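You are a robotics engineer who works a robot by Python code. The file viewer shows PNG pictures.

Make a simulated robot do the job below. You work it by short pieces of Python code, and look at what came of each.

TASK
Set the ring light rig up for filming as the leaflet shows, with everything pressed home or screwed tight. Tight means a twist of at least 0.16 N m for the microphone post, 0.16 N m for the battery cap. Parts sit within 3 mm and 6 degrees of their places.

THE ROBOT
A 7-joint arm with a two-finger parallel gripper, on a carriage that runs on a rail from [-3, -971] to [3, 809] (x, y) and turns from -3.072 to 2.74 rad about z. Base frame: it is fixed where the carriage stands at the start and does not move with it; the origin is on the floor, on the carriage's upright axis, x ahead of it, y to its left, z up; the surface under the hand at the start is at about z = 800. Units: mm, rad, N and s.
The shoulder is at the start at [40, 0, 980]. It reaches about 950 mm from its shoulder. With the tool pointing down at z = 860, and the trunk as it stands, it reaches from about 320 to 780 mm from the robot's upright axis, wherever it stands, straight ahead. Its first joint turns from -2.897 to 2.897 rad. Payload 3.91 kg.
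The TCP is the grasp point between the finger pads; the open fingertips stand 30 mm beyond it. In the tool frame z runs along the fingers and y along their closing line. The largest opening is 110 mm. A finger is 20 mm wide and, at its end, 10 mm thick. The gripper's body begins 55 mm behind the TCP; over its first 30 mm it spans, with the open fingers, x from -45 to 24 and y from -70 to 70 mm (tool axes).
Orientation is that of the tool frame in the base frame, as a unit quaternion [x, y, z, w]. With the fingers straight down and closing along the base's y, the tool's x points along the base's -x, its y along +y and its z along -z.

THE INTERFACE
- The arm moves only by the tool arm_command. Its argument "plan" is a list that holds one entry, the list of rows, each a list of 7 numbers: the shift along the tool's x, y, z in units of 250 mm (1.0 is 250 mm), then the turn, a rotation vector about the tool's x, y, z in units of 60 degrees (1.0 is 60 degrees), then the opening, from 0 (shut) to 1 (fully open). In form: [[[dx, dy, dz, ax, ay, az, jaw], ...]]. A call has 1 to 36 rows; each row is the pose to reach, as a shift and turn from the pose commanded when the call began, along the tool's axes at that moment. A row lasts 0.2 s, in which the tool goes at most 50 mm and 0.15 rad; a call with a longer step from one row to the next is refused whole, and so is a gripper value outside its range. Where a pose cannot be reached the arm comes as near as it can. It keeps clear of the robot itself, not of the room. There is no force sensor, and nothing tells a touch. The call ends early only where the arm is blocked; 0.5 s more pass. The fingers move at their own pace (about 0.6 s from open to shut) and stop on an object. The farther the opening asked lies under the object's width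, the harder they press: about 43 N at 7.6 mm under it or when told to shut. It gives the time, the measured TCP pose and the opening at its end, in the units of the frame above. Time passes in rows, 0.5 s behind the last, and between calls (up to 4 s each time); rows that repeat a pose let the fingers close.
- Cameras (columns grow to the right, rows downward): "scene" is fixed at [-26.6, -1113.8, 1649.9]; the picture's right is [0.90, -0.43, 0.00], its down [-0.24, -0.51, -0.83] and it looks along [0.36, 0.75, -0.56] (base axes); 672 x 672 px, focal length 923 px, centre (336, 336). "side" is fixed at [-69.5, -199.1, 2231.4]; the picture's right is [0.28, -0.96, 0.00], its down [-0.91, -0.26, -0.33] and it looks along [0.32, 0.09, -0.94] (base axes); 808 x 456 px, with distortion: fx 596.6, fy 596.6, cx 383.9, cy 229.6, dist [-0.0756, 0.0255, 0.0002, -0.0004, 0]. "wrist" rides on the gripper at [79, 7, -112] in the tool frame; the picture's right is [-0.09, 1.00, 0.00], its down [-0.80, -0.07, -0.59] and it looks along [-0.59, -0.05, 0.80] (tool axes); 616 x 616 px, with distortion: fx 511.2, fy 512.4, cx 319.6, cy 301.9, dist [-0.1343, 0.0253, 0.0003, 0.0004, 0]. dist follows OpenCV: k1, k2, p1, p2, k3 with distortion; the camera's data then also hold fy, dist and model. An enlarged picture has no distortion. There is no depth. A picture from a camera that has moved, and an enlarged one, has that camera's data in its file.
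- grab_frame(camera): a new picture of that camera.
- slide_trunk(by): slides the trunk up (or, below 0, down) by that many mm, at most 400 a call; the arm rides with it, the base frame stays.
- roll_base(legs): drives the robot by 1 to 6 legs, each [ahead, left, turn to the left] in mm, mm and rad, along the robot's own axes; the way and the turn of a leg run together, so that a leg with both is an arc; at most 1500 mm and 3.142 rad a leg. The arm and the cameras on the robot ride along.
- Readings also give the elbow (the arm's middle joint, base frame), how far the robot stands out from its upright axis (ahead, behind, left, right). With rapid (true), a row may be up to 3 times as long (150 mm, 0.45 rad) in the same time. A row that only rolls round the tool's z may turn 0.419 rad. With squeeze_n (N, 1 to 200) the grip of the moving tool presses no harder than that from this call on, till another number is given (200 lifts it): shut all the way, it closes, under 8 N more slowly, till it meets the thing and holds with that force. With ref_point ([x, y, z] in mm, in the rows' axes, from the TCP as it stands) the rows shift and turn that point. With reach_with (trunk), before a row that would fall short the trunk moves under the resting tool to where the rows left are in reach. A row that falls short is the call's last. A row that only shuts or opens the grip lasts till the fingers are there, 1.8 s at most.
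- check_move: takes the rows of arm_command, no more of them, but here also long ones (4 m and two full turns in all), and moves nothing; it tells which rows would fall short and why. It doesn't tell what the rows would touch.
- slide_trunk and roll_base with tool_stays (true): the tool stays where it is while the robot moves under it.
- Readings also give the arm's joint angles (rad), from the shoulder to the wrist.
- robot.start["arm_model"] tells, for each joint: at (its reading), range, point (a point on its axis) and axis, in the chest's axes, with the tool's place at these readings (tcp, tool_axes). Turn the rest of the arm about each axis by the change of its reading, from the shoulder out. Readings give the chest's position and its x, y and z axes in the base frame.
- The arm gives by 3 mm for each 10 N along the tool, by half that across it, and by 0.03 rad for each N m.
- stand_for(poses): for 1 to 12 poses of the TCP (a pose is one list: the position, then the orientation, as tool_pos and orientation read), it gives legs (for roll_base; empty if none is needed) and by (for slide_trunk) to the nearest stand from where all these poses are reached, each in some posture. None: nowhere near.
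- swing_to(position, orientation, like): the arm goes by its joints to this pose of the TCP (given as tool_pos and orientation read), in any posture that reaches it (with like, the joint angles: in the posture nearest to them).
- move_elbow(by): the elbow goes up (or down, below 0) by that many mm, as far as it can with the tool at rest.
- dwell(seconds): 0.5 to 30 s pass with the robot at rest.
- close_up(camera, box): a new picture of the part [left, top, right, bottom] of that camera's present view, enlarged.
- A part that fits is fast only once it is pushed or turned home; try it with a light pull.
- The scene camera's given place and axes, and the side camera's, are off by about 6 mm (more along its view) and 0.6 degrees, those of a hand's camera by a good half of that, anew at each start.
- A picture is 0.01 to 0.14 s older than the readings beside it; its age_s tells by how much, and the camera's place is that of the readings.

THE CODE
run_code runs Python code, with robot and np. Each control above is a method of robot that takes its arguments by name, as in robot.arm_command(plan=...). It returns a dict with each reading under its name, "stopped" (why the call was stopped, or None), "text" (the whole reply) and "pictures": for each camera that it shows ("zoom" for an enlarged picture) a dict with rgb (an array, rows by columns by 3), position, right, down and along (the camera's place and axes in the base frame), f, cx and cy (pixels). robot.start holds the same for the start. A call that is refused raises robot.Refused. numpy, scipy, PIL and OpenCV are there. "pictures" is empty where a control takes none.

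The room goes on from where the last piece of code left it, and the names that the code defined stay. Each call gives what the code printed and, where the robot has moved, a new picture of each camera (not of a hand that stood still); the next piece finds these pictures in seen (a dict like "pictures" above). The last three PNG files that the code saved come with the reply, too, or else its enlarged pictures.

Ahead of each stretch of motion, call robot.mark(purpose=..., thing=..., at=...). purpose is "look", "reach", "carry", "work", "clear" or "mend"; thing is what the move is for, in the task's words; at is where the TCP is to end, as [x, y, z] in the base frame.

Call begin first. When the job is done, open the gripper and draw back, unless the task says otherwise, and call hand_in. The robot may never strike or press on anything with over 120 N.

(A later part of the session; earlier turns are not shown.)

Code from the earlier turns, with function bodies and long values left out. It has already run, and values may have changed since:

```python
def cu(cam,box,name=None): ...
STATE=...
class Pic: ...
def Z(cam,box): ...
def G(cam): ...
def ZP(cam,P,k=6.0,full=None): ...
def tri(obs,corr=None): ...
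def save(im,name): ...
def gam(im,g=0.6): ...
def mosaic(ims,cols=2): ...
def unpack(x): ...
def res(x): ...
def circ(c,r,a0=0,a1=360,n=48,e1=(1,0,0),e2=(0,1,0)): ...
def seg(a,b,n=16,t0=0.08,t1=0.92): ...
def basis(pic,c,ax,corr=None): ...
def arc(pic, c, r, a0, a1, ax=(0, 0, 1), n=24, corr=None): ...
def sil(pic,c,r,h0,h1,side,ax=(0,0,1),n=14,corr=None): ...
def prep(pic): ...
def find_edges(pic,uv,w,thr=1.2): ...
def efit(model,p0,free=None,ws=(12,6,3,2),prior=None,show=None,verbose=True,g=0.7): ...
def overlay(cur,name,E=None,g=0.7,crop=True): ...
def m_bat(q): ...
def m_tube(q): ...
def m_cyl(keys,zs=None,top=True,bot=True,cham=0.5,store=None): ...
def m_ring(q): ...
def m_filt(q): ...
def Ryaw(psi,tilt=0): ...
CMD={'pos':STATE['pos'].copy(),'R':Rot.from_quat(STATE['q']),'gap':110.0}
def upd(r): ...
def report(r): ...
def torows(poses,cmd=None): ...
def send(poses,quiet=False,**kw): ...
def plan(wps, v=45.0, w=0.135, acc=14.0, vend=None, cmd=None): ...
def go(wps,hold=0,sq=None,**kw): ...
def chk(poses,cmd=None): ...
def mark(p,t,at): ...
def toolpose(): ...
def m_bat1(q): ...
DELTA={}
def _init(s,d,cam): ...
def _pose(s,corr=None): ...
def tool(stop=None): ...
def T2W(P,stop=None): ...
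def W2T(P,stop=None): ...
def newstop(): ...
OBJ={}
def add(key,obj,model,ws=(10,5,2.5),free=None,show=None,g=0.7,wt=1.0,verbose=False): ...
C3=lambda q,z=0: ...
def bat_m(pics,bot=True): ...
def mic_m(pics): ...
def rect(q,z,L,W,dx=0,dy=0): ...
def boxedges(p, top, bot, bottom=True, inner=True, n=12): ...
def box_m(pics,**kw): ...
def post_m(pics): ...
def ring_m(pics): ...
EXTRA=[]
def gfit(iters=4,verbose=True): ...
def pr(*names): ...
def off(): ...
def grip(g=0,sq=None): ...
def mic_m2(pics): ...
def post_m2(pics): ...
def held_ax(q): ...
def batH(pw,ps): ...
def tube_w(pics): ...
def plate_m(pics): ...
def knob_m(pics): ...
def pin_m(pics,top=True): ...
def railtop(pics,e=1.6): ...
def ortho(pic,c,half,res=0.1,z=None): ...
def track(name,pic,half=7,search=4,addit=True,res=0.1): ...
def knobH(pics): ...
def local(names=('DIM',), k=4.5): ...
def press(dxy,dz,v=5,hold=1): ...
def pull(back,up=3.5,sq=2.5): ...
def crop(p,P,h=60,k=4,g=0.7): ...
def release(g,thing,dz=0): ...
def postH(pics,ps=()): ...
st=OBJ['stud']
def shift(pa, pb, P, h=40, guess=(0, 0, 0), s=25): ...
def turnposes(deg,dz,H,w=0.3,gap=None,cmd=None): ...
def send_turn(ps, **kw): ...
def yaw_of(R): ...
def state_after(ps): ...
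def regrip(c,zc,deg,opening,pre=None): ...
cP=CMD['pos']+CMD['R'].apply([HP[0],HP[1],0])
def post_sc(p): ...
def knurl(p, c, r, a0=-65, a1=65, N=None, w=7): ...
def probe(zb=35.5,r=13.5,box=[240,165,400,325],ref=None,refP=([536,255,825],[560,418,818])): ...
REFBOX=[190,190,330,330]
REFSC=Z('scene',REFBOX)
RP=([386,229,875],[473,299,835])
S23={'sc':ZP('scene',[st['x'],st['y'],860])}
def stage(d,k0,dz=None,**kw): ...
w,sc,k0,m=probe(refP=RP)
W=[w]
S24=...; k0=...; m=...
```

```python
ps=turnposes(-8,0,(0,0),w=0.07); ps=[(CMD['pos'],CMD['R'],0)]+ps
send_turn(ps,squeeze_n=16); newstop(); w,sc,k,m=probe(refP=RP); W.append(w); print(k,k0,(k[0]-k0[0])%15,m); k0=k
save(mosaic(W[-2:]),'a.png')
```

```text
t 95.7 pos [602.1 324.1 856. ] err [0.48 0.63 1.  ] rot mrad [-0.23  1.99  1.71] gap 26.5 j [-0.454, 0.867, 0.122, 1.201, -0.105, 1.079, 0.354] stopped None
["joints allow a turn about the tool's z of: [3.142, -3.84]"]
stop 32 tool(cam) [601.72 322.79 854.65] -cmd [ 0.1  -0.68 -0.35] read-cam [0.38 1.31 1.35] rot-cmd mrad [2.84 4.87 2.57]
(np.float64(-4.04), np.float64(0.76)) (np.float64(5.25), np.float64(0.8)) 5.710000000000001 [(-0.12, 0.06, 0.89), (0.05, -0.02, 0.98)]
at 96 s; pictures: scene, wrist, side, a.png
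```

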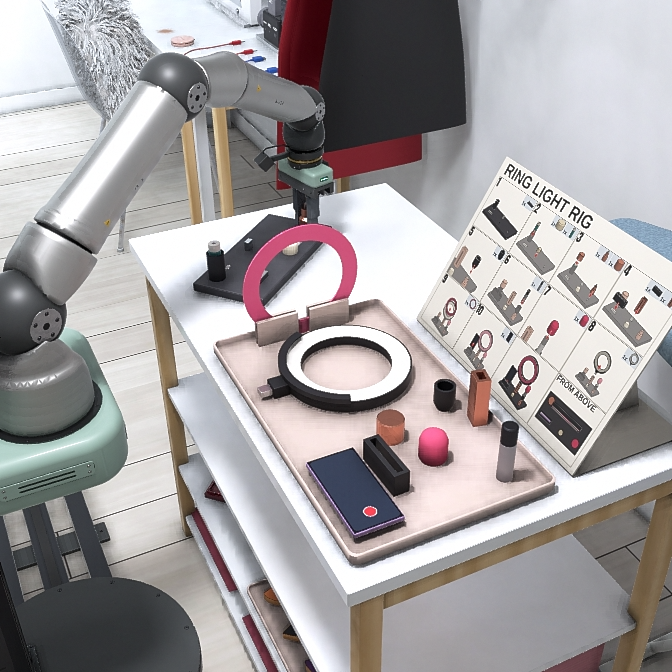

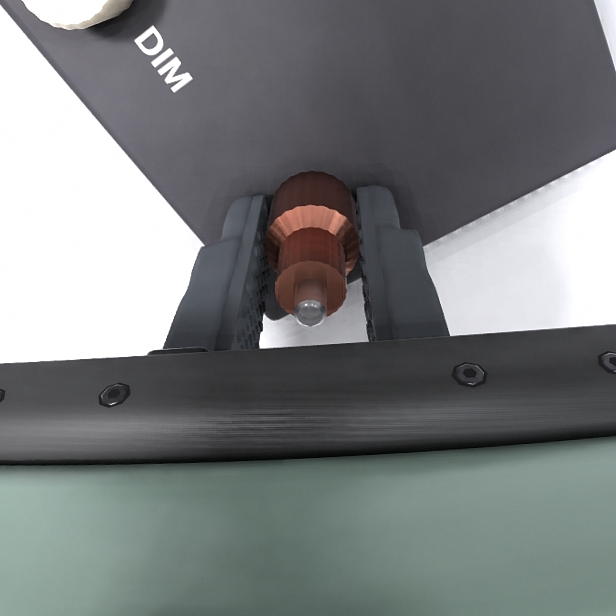

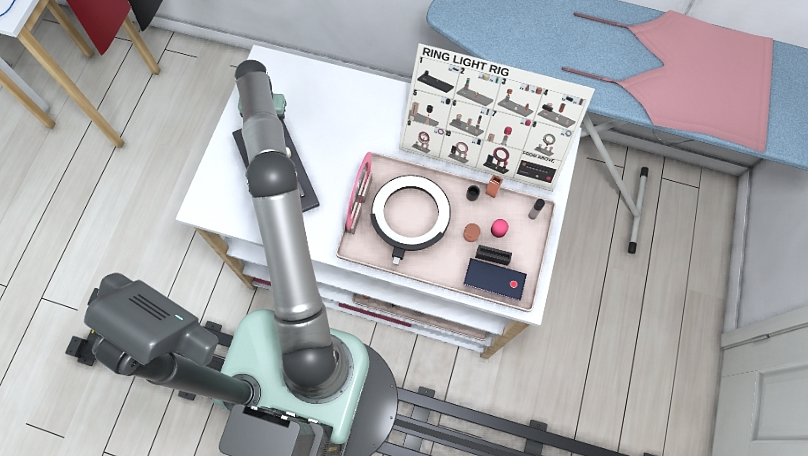

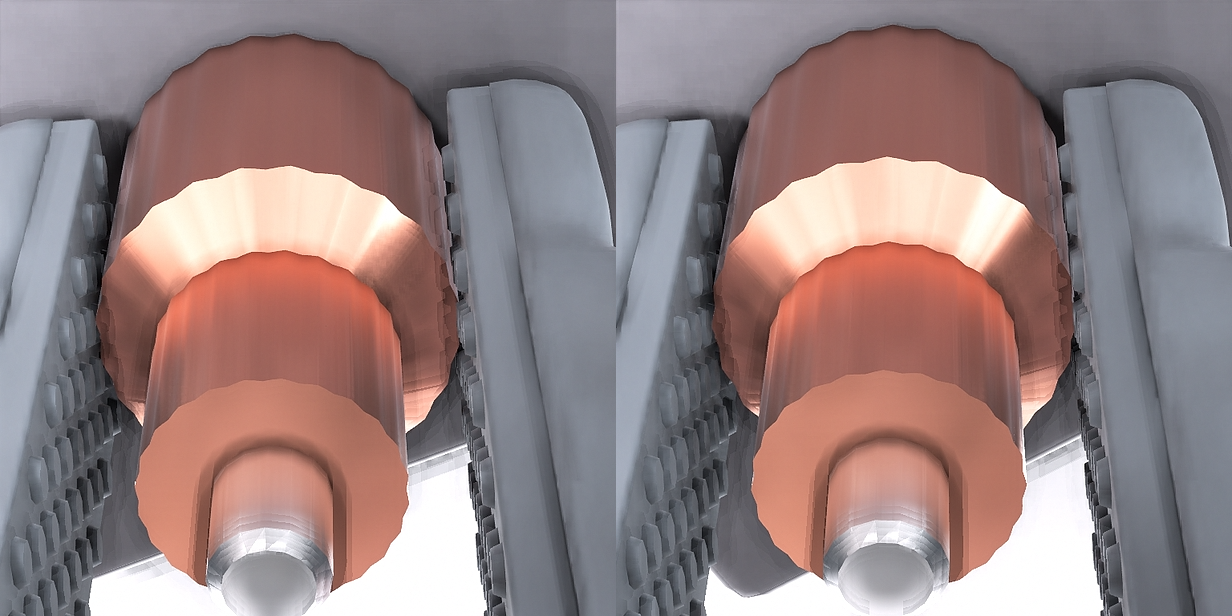

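```python
release(44,'microphone post')
ca=OBJ['cap']; p=CMD['pos'].copy()
wps=[((p[0],p[1],990),None,None,50),((550,130,1075),Ryaw(35),None,70),((490,-110,1075),Ryaw(70),None,90),((ca['x'],ca['y'],990),Ryaw(90),54,60),((ca['x'],ca['y'],885),)]
ps=plan(wps,w=0.145); chk(ps); print(len(ps),min(q[0][2] for q in ps if -40<q[0][1]<100)-30)
mark('reach','battery cap',(ca['x'],ca['y'],844))
r=send(ps); newstop()
S33={'w':Z('wrist',[235,105,395,265])}
def cap_m(pics): return lambda q:[c for p in pics for c in [(p,arc(p,C3(q,q['z0']),q['r'],-65,65,n=40)),(p,arc(p,C3(q,q['zt']),q['r']-1.5,-180,180,n=80))]]
q=efit(cap_m([S33['w']]),OBJ['cap'],free=['x','y','zt'],ws=(20,10,6),show='a.png'); print(W2T(C3(q,825)),off())
```

```text
every row is in reach
23 1043.4876117196366
t 101.4 pos [ 461.9 -265.4  885. ] err [-0.95 -0.96  0.  ] rot mrad [7.07 1.41 1.41] gap 53.7 j [0.613, 0.473, 0.063, 1.826, -0.033, 0.848, -2.107] stopped None
stop 33 tool(cam) [ 461.78 -266.44  884.57] -cmd [-1.06 -2.01 -0.43] read-cam [0.12 1.04 0.43] rot-cmd mrad [5.05 3.61 1.84]
x=462.07(±0.02) y=-264.06(±0.03) zt=837.27(±0.08) | n 118 med 1.13
[-2.08 -0.5  59.58] [-1.06 -2.01 -0.43]
at 101 s; pictures: scene, wrist, side, a.png
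```

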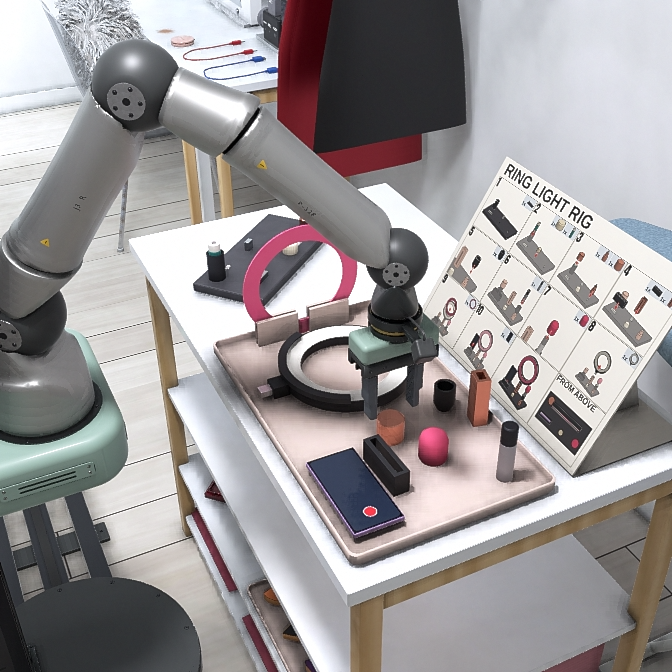

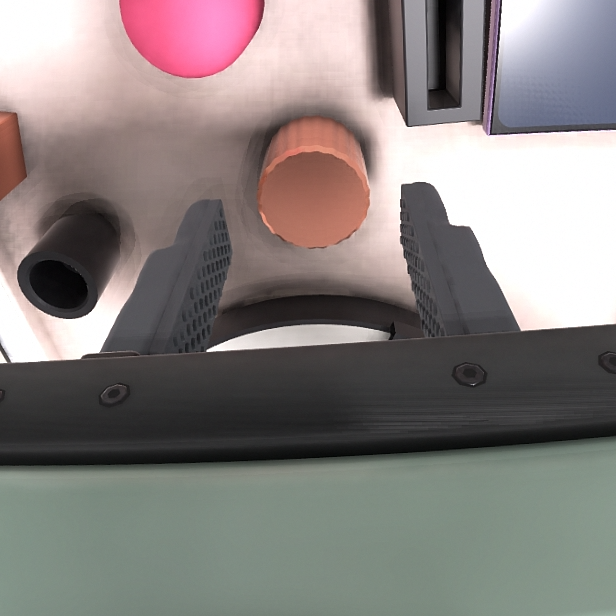

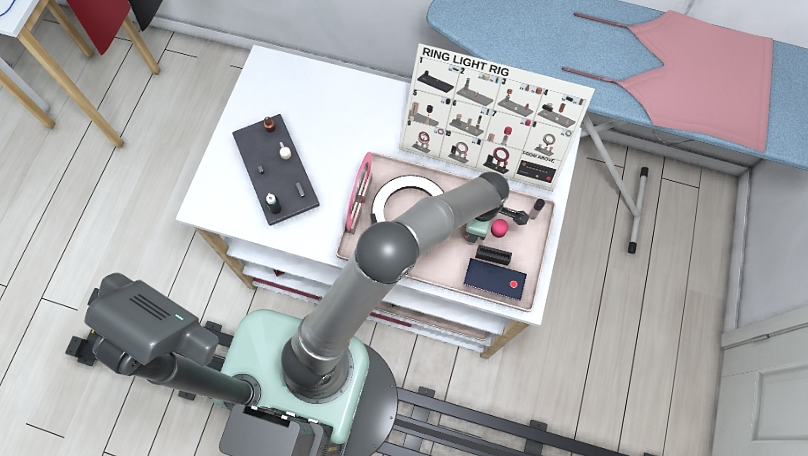

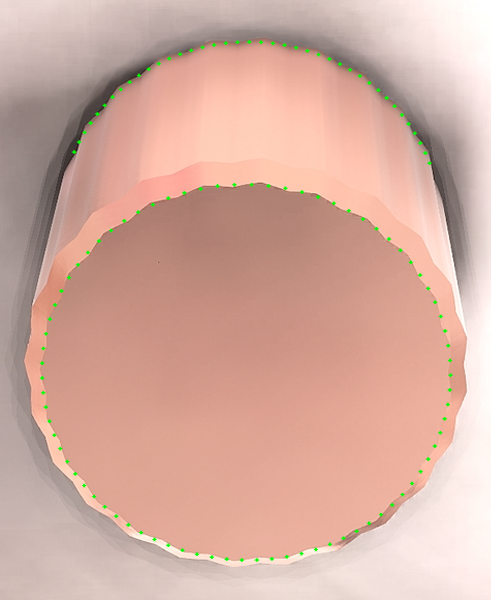

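```python
S33['wc']=Z('wrist',[5,190,145,330]); S33['wh']=Z('wrist',[380,0,540,160]); S33['wp']=Z('wrist',[466,0,616,150])
tgt=CMD['pos']*[1,1,0]+[0.3,1.6,844.3]
ps=plan([(tgt,None,50)],v=18); ps+=[(tgt,CMD['R'],0)]
send(ps); assert 35<STATE['gap']<41
newstop(); S34={'w':Z('wrist',[225,135,405,315])}
q=efit(cap_m([S34['w']]),OBJ['cap'],free=['x','y','zt'],ws=(20,10,6)); HC=W2T(C3(q,q['z0'])); print(HC)
tb=OBJ['tube']; p=CMD['pos']
wps=[((p[0],p[1],980),None,None,60),((445,-110,1088),Ryaw(112),None,90),((410,130,1088),Ryaw(180),None,70),((tb['x'],tb['y'],1025),Ryaw(205),None,35),((tb['x'],tb['y'],950),)]
ps=plan(wps,w=0.145); chk(ps); print(len(ps),min(q[0][2] for q in ps if -40<q[0][1]<100)-41)
mark('carry','battery cap',(tb['x'],tb['y'],903))
r=send(ps); newstop(); print(r['text'])
S35={'w':Z('wrist',[215,90,415,290]),'sc':ZP('scene',[tb['x'],tb['y'],890])}; save(mosaic([gam(S35['w'].rgb),S35['sc']]),'a.png')
```

```text
t 103.5 pos [ 464.1 -262.8  844.8] err [0.95 0.04 0.5 ] rot mrad [ 4.24 -1.41  0.  ] gap 37.6 j [0.607, 0.534, 0.063, 1.857, -0.042, 0.752, -2.094] stopped None
stop 34 tool(cam) [ 463.   -264.72  845.36] -cmd [-0.15 -1.89  1.06] read-cam [ 1.1   1.92 -0.56] rot-cmd mrad [3.47 1.3  1.16]
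x=463.04(±0.02) y=-264.87(±0.03) zt=838.23(±0.06) | n 119 med 1.24
[ 0.3  -0.1  41.84]
every row is in reach
23 1045.2681145893869
t 108.4 pos [387.2 227.4 949.7] err [ 0.97 -1.57 -0.3 ] rot mrad [ 0.43 -1.95  1.22] gap 37.6 j [-0.03, 0.223, 0.621, 2.046, -0.164, 0.92, -2.838] stopped None
stop 35 tool(cam) [386.05 228.34 950.33] -cmd [-0.18 -0.63  0.33] read-cam [ 1.15 -0.94 -0.63] rot-cmd mrad [-0.5  -2.47  1.21]
t: 108.4
tool_pos: [387.2, 227.4, 949.7]
orientation: [0.976, 0.217, 0.001, 0.0]
finger_gap: 37.6
joint angles: [-0.03, 0.223, 0.621, 2.046, -0.164, 0.92, -2.838]
elbow: [153.7, 27.1, 1342.0]
joints allow a turn about the tool's z of: [6.109, -0.175]
trunk travel left (down, up): [-425.0, 165.0]
robot x, y, heading: [-2.1, -0.8, -0.001]
stands out: [486.0, 209.0, 1019.0, 1182.0]
chest position: [-0.1, -1.0, 979.8]
chest axes: [[1.0, 0.0, -0.0001], [0.0, 1.0, 0.0], [0.0001, 0.0, 1.0]]
at 108 s; pictures: scene, wrist, side, a.png
```

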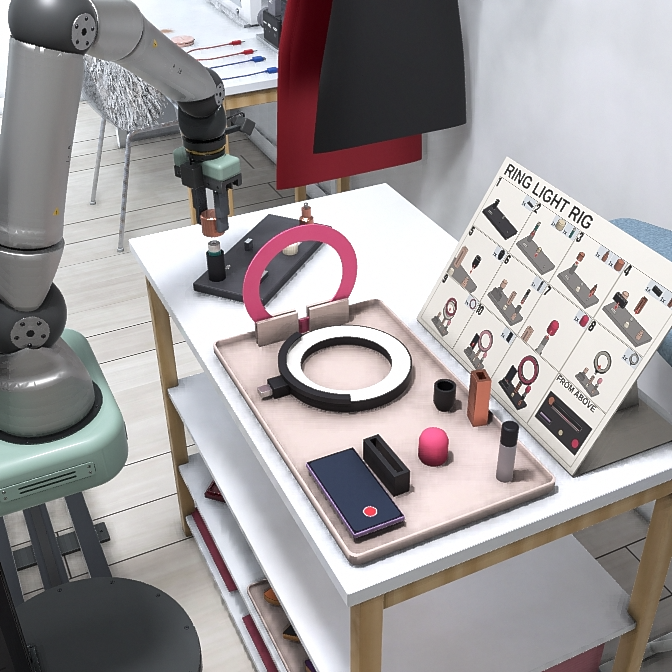

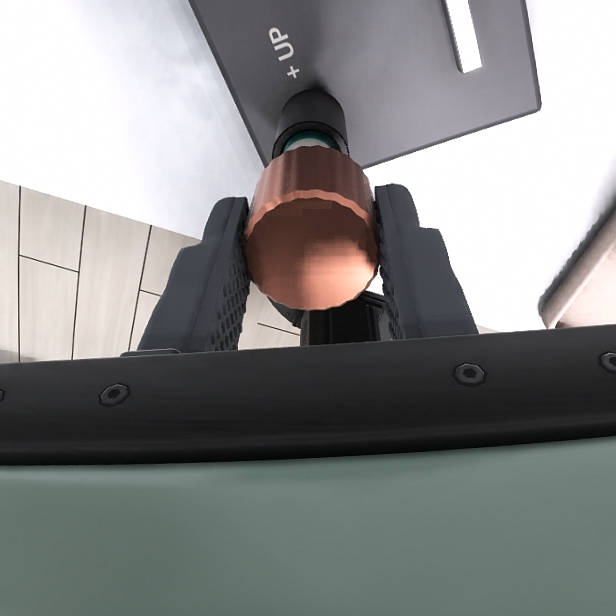

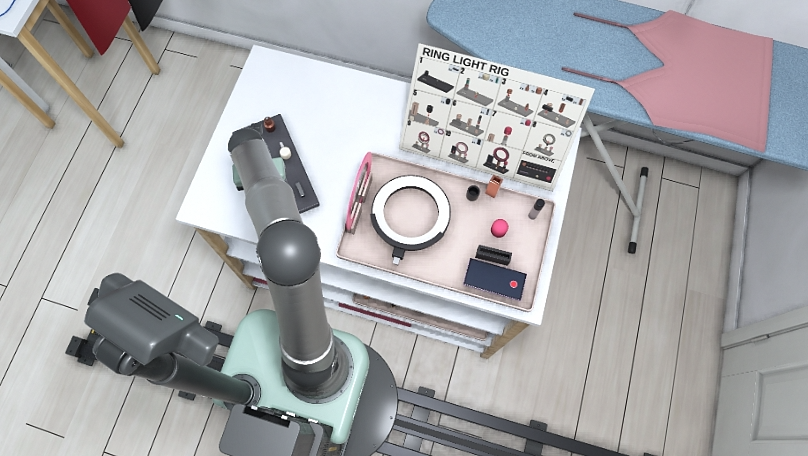

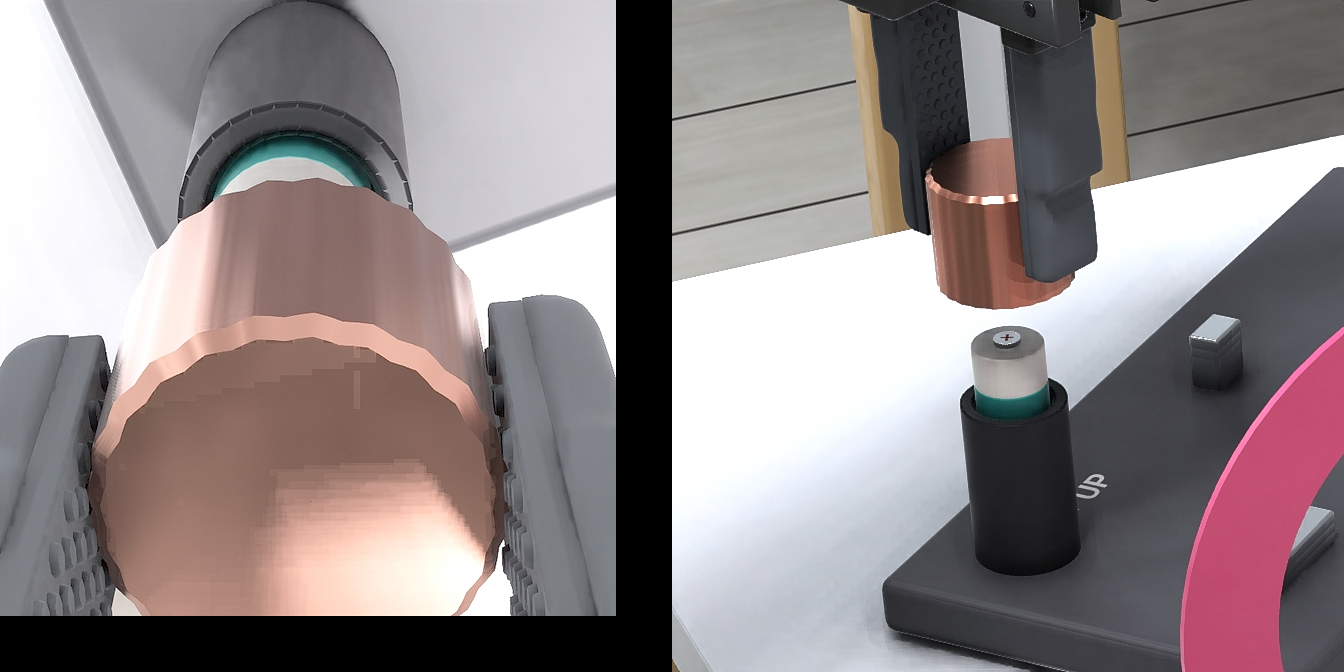

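```python
S35['wt']=Z('wrist',[255,75,375,195]); S35['wc']=Z('wrist',[225,135,405,315]); S35['wu']=Z('wrist',[230,5,333,108]); S35['wr']=Z('wrist',[410,0,520,110])
def tube_w2(pics): return lambda q:[c for p in pics for c in [(p,sil(p,C3(q),q['r'],825,862,s)) for s in (-1,1)]+[(p,arc(p,C3(q,q['z0']),q['r'],-70,70)),(p,arc(p,C3(q,q['zt']-0.6),q['r'],-75,75))]]
add('tube35','tube',tube_w2([S35['wt']]),free=['x','y'],ws=(14,7,3),verbose=True); c1=efit.cur
track('UP',S35['wu'])
def capH(pw,ps):
    def m(q):
        B=OBJ['cap']; ax=held_ax(q); c=np.array([q['x'],q['y'],q['z']]); h=B['zt']-B['z0']; o=[]
        for p in pw: o+=[(p,arc(p,c,B['r'],-65,65,ax,n=40)),(p,arc(p,c+ax*h,B['r']-1.5,-60,60,ax,n=40)),(p,arc(p,c+ax*h,B['r']-1.5,140,220,ax,n=30))]
        for p in ps: o+=[(p,sil(p,c,B['r'],2,24,-1,ax)),(p,arc(p,c,B['r'],-75,75,ax,n=40)),(p,arc(p,c+ax*h,B['r']-1.5,-75,10,ax))]
        return o
    return m
c=T2W(HC); OBJ['capH']=dict(x=c[0],y=c[1],z=c[2],tx=0,ty=0)
add('capH35','capH',capH([S35['wc']],[]),free=['x','y','z'],ws=(14,8,5),verbose=True); c1+=efit.cur
add('capH35s','capH',capH([],[S35['sc']]),free=['x','z'],ws=(8,4,2),verbose=True); c1+=efit.cur
EXTRA.append(({('o','capH')},lambda:np.array([OBJ['capH']['tx'],OBJ['capH']['ty']])/6))
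qb=efit(lambda q:[(S35['sc'],arc(S35['sc'],C3(OBJ['tube'],q['zb']),10.45,-60,60)),(S35['sc'],arc(S35['sc'],C3(OBJ['tube'],q['zt']),10.3,110,250))],dict(zb=875.4,zt=888),ws=(6,3,2)); c1+=efit.cur
overlay(c1,'a.png'); gfit(verbose=False); pr('tube','capH','cap'); HC=W2T([OBJ['capH'][k] for k in 'xyz']); print(HC,DELTA[35])
```

```text
x=385.87(±0.02) y=230.11(±0.03) | n 78 med 0.55
track UP score 0.99 seen at [414.16 255.12 819.71] vs [414.55 253.9  819.71]
x=387.03(±0.06) y=228.74(±0.03) z=911.04(±0.11) | n 112 med 1.21
x=387.37(±0.09) z=909.44(±0.07) | n 79 med 0.43
zb=875.44(±0.08) zt=887.86(±0.09) | n 48 med 0.25
tube x=386.32 y=229.18 r=15.40 ri=11.14 zt=869.52 z0=819.81 rb=10.92
capH x=387.12 y=227.79 z=910.31 tx=1.50 ty=1.48
cap x=462.82 y=-264.20 r=19.52 zt=837.41 z0=803.57
[ 0.81 -0.   39.56] [ 0.11 -0.52 -0.46 -1.17 -0.55  0.35]
at 108 s; pictures: a.png
```

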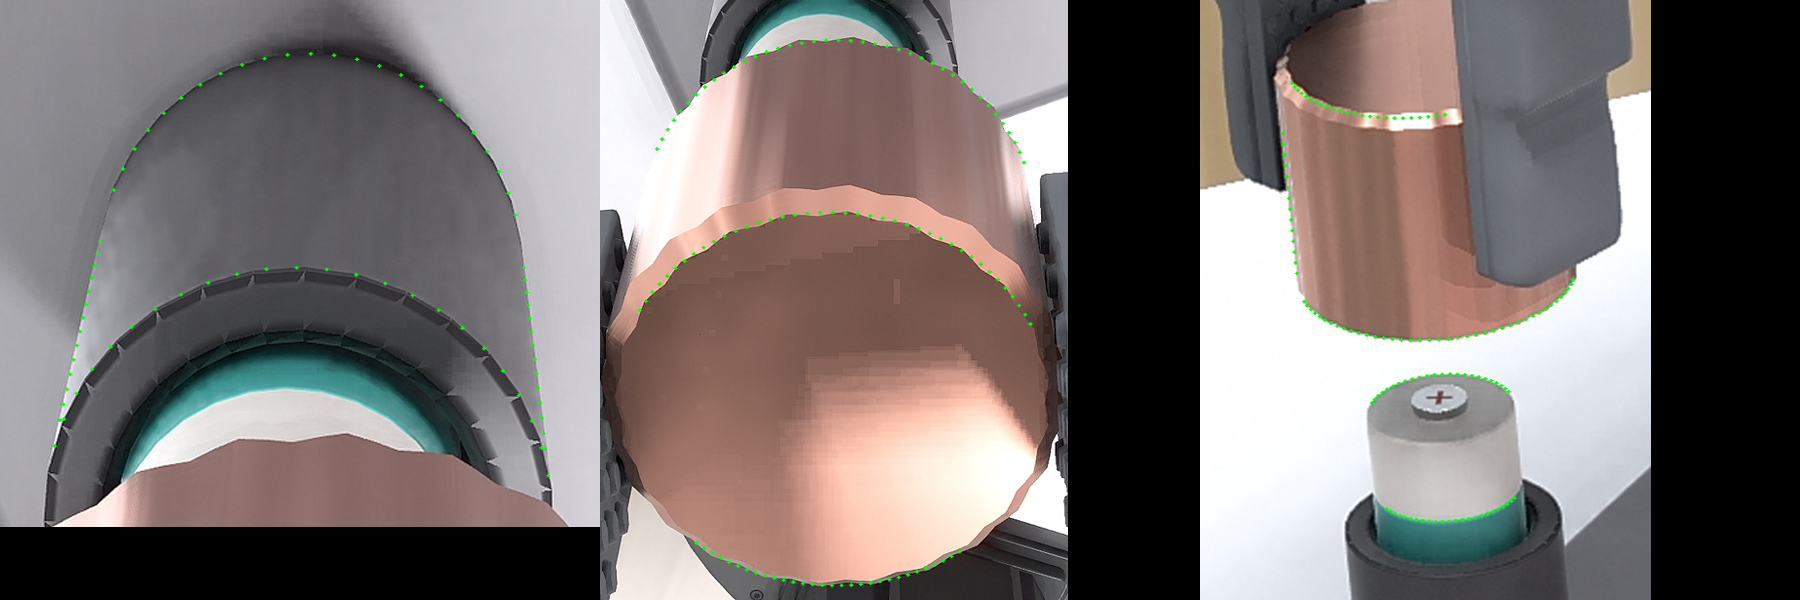

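```python
tb=OBJ['tube']; cur=T2W(HC); d=np.array([tb['x']-cur[0],tb['y']-cur[1],0])
go([(CMD['pos']+d+[0,0,-15],None,None,5),(CMD['pos']+d+[0,0,872.5-cur[2]],)],v=14); newstop()
S36={'wt':Z('wrist',[245,95,385,235]),'sc':ZP('scene',[tb['x'],tb['y'],890])}
e=local(('UP',),6)
q=efit(lambda q:[(p,arc(p,C3(q,q['z0']),q['r'],-70,70)) for p in [S36['wt']]]+[(S36['wt'],sil(S36['wt'],C3(q),q['r'],822,840,s)) for s in(-1,1)],OBJ['tube'],free=['x','y'],ws=(14,7,3)); c1=efit.cur
cur=T2W(HC); print('cap',cur,'tube - cap',q['x']-cur[0],q['y']-cur[1],'by lettering',tb['x']-cur[0]+e[0],tb['y']-cur[1]+e[1])
qs=efit(capH([],[S36['sc']]),dict(x=cur[0],y=tb['y'],z=cur[2]),free=['x','z'],ws=(8,4,2)); overlay(c1+efit.cur,'a.png')
```

```text
4 rows
t 109.6 pos [385.7 229.5 911.7] err [ 0.27 -0.86 -0.49] rot mrad [ 0.43 -1.95  1.22] gap 37.6 j [-0.059, 0.288, 0.604, 2.093, -0.225, 0.822, -2.78] stopped None
stop 36 tool(cam) [384.97 228.69 913.08] -cmd [-0.46 -1.68  0.89] read-cam [ 0.73  0.81 -1.38] rot-cmd mrad [-3.   -3.99  1.54]
track UP score 0.98 seen at [414.84 254.12 819.9 ] vs [414.61 254.09 819.9 ]
x=386.55(±0.04) y=229.10(±0.03) | n 52 med 0.74
cap [385.86 228.91 873.53] tube - cap 0.6908937427559181 0.18347487101553384 by lettering 0.6801282123894907 0.3040167318847864
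x=385.36(±0.09) z=871.58(±0.08) | n 77 med 0.38
at 110 s; pictures: scene, wrist, side, a.png
```

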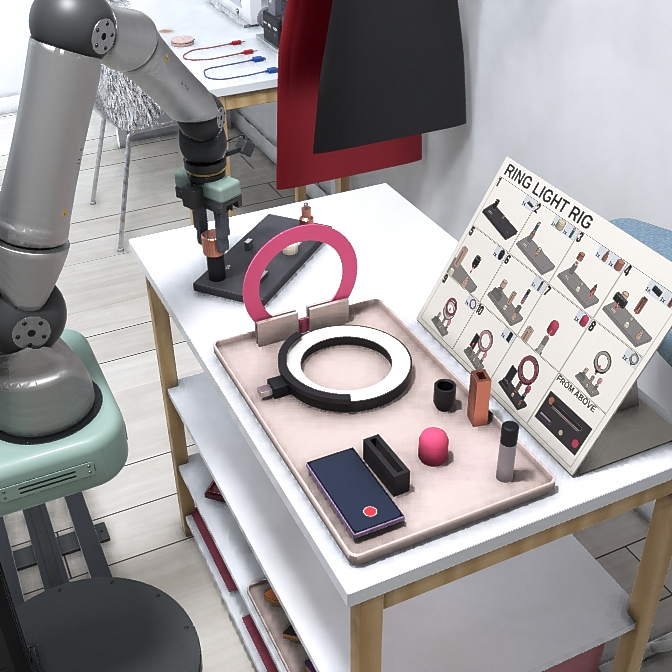

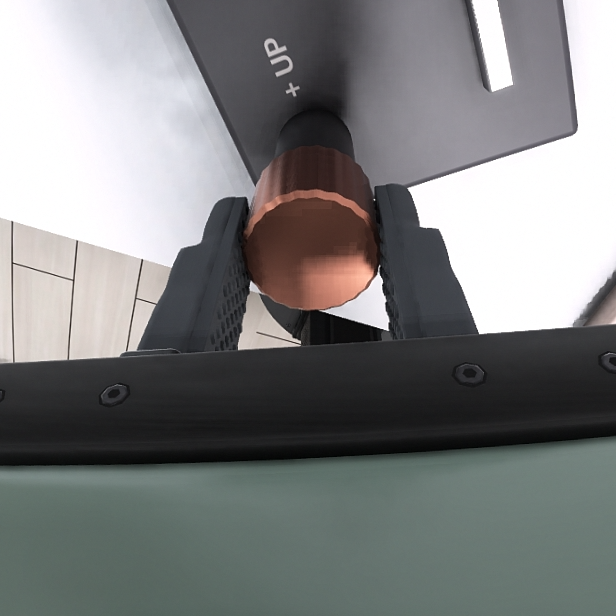

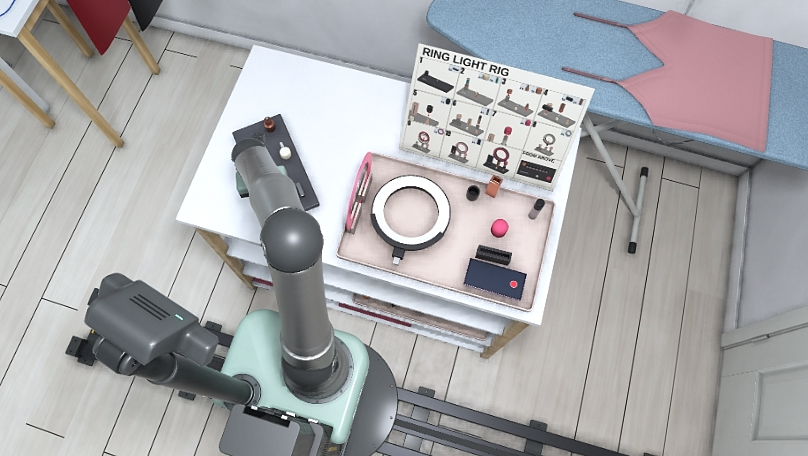

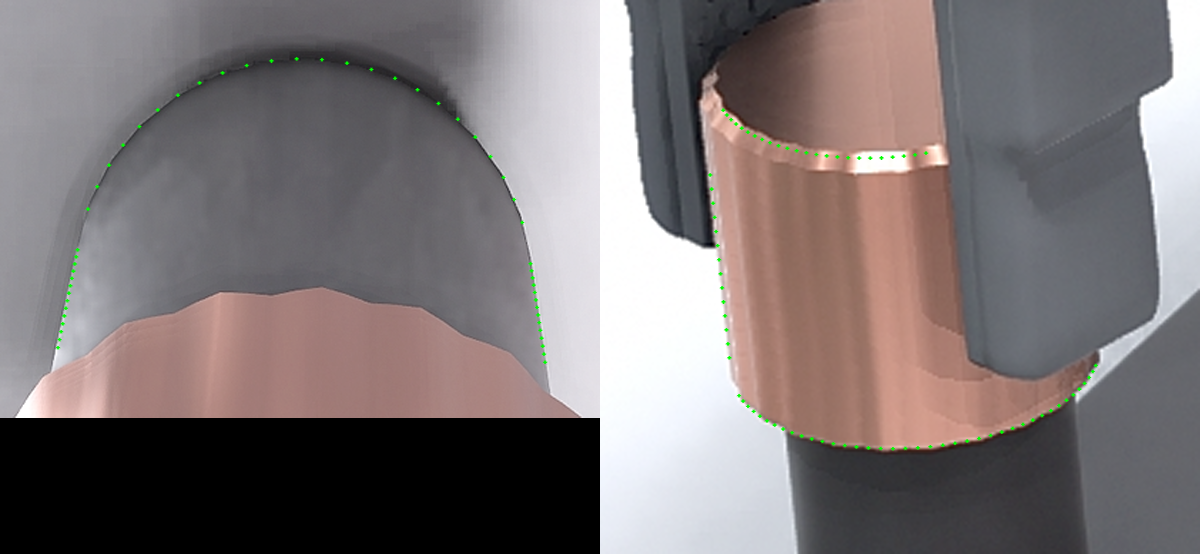

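```python
mark('work','battery cap',CMD['pos']+[0,0,-12])
press((0.8,0.25),10.5,v=3,hold=0); newstop()
def capz(z,show=None):
    p=ZP('scene',[tb['x'],tb['y'],890]); B=OBJ['cap']
    q=efit(lambda q:[(p,arc(p,[q['x'],tb['y'],q['z']],B['r'],-80,80,n=50))],dict(x=tb['x'],z=z),ws=(14,8,4,2),show=show); return p,q
S37={}; S37['sc'],q=capz(863.5,'a.png'); print(T2W(HC))
```

```text
t 111.0 pos [384.8 229.6 907.3] err [-1.43 -1.01  5.61] rot mrad [ 0.43 -1.95  1.22] gap 37.6 j [-0.065, 0.304, 0.599, 2.094, -0.236, 0.808, -2.772] stopped None
stop 37 tool(cam) [384.52 229.48 906.14] -cmd [-1.71 -1.13  4.45] read-cam [0.28 0.12 1.16] rot-cmd mrad [-2.88 -0.51 -0.85]
x=386.27(±0.11) z=865.65(±0.06) | n 50 med 0.24
[385.27 229.71 866.58]
at 111 s; pictures: scene, wrist, side, a.png
```

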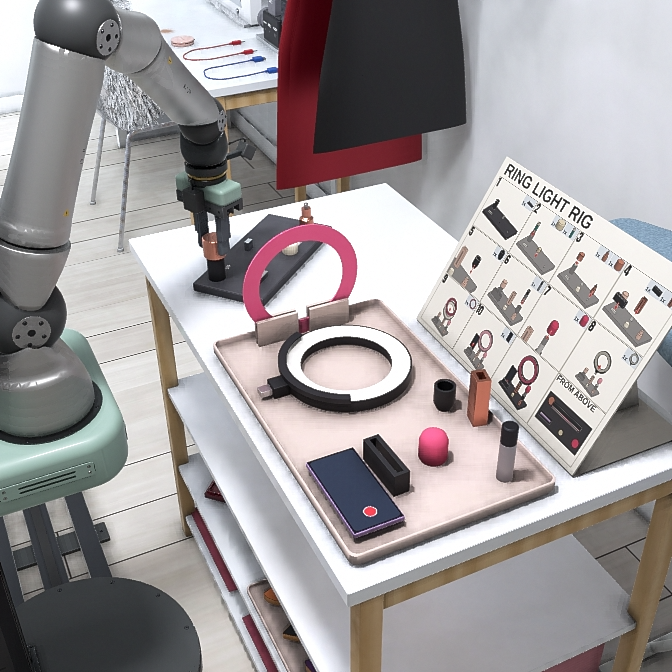

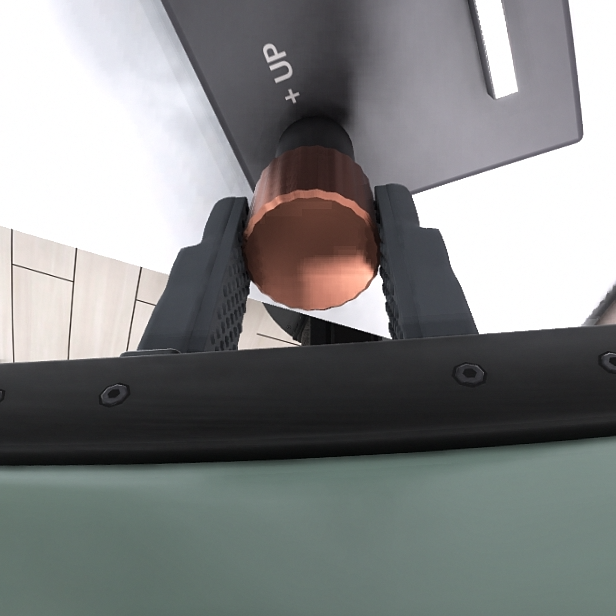

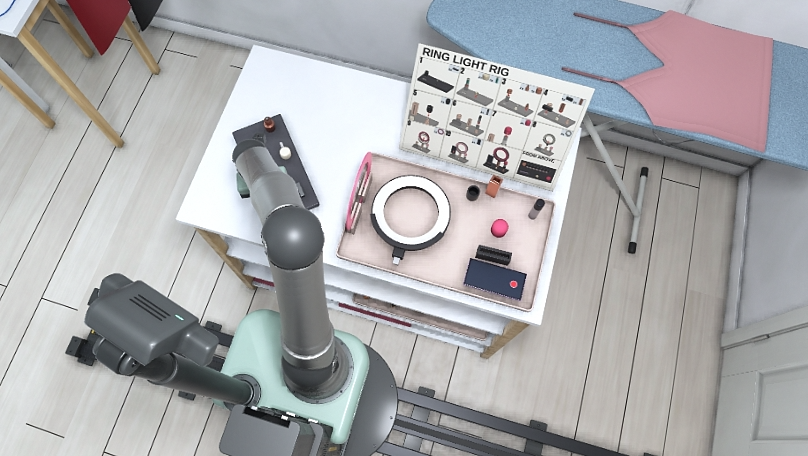

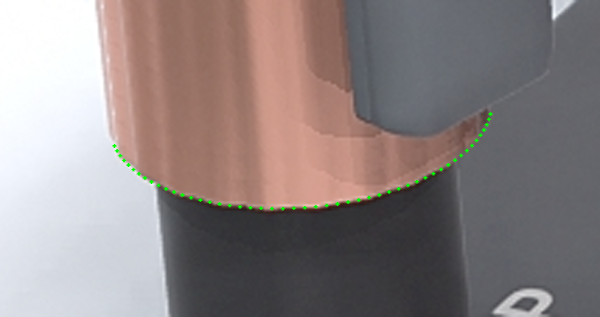

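```python
BOXC=[225,135,405,315]; RP=([536,255,825],[473,299,835],[601,322,865])
def probeC():
    w=Z('wrist',BOXC); c=T2W([HC[0],HC[1],39.6-33.85]); k=knurl(w,c,18.0,-55,55,N=24); sc=Z('scene',REFBOX); return w,sc,k,[tuple(map(float,shift(REFSC,sc,P,h=22))) for P in RP[:2]]
REFSC=Z('scene',REFBOX); w,sc,k0,m=probeC(); W=[w]; print(k0); knurl(w,T2W([HC[0],HC[1],5.75]),18.0,-55,55)
cC=CMD['pos']+CMD['R'].apply([HC[0],HC[1],0]); print(cC)
send_turn(turnposes(-340,0.3,HC,w=0.36),squeeze_n=10); newstop(); w,sc,k,m=probeC(); W.append(w); print(k,m)
p,q=capz(863.5,'b.png'); save(mosaic(W[-2:]),'a.png')
```

```text
(np.float64(4.99), np.float64(1.04))
{16: np.float64(0.13), 18: np.float64(0.09), 20: np.float64(0.21), 22: np.float64(0.42), 24: np.float64(1.04), 26: np.float64(0.61), 28: np.float64(0.15), 30: np.float64(0.12), 32: np.float64(0.16), 34: np.float64(0.03)}
[386.96 230.96 901.69]
t 115.2 pos [385.6 229.7 904.1] err [-0.79 -0.68  2.11] rot mrad [1.85 0.77 3.11] gap 38.1 j [-0.949, 0.283, -0.412, 2.094, 0.157, 0.796, 2.794] stopped None
["joints allow a turn about the tool's z of: [1.047, -6.283]"]
stop 38 tool(cam) [386.49 230.   903.34] -cmd [ 0.1  -0.38  1.34] read-cam [-0.89 -0.3   0.76] rot-cmd mrad [ 0.13 -0.92  1.45]
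(np.float64(5.24), np.float64(0.98)) [(0.01, -0.01, 1.0), (-0.0, 0.0, 1.0)]
x=386.24(±0.11) z=863.81(±0.07) | n 50 med 0.25
at 115 s; pictures: scene, wrist, side, b.png, a.png
```

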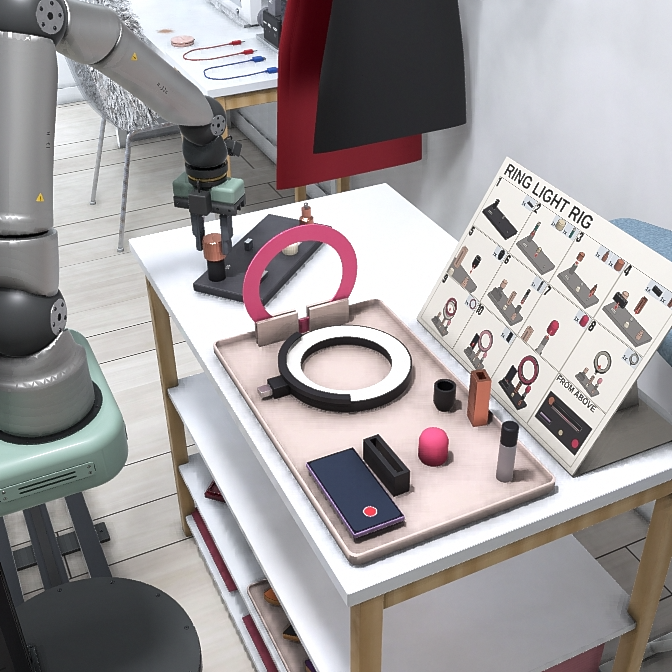

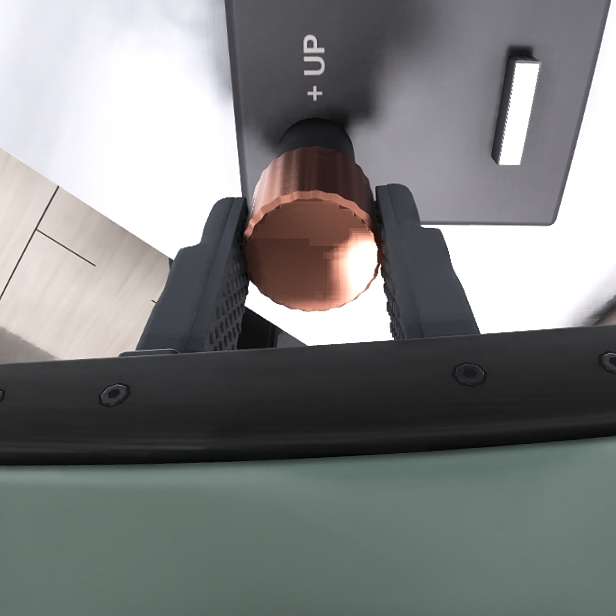

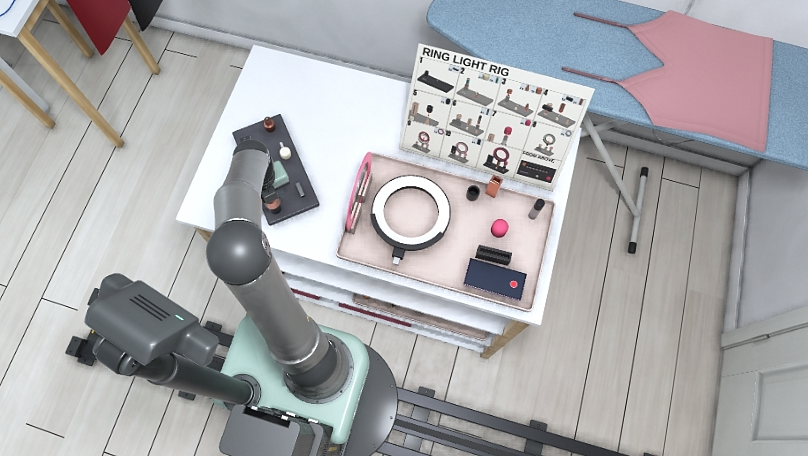

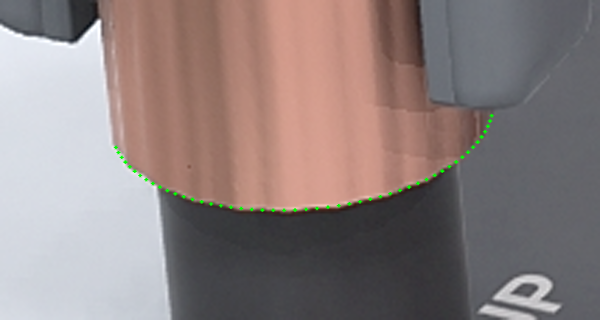

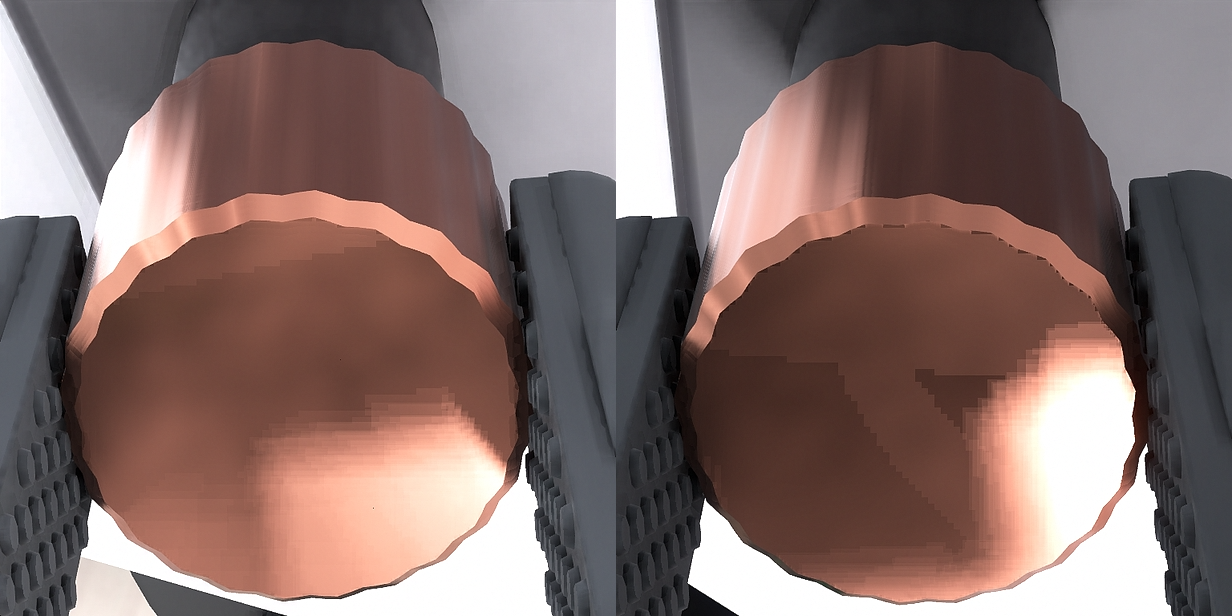

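```python
cC=np.array([386.7,230.4]); HC=np.array([0,0,39.6])
regrip(cC,903.0,340,54); newstop(); w,sc,k0,m=probeC(); W=[w]; print(k0)
send_turn(turnposes(-337.5,-2.7,HC,w=0.36)); newstop(); w,sc,k,m=probeC(); W.append(w); print(k,m)
p,q=capz(862,'b.png'); save(mosaic(W[-2:]),'a.png')
```

```text
t 120.7 pos [387.8 230.7 903.7] err [1.1 0.3 0.7] rot mrad [-2.39  1.52  1.22] gap 37.9 j [-0.038, 0.318, 0.63, 2.093, -0.257, 0.808, -2.754] stopped None
["joints allow a turn about the tool's z of: [6.283, -1.047]"]
stop 39 tool(cam) [387.25 229.25 903.13] -cmd [ 0.55 -1.15  0.13] read-cam [0.55 1.45 0.57] rot-cmd mrad [-1.91 -0.31  1.08]
(np.float64(-4.92), np.float64(1.05))
t 124.9 pos [386.3 230.2 900.8] err [-0.4 -0.2  0.5] rot mrad [ 5.27 -2.05 -8.22] gap 38.3 j [-0.965, 0.29, -0.433, 2.1, 0.175, 0.782, 2.744] stopped None
["joints allow a turn about the tool's z of: [1.047, -6.283]"]
stop 40 tool(cam) [385.57 229.23 900.9 ] -cmd [-1.13 -1.17  0.6 ] read-cam [ 0.73  0.97 -0.1 ] rot-cmd mrad [ 3.26 -3.93 -6.88]
(np.float64(-5.46), np.float64(0.36)) [(0.01, -0.01, 1.0), (0.01, -0.02, 1.0)]
x=386.33(±0.10) z=861.84(±0.07) | n 50 med 0.24
at 125 s; pictures: scene, wrist, side, b.png, a.png
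```

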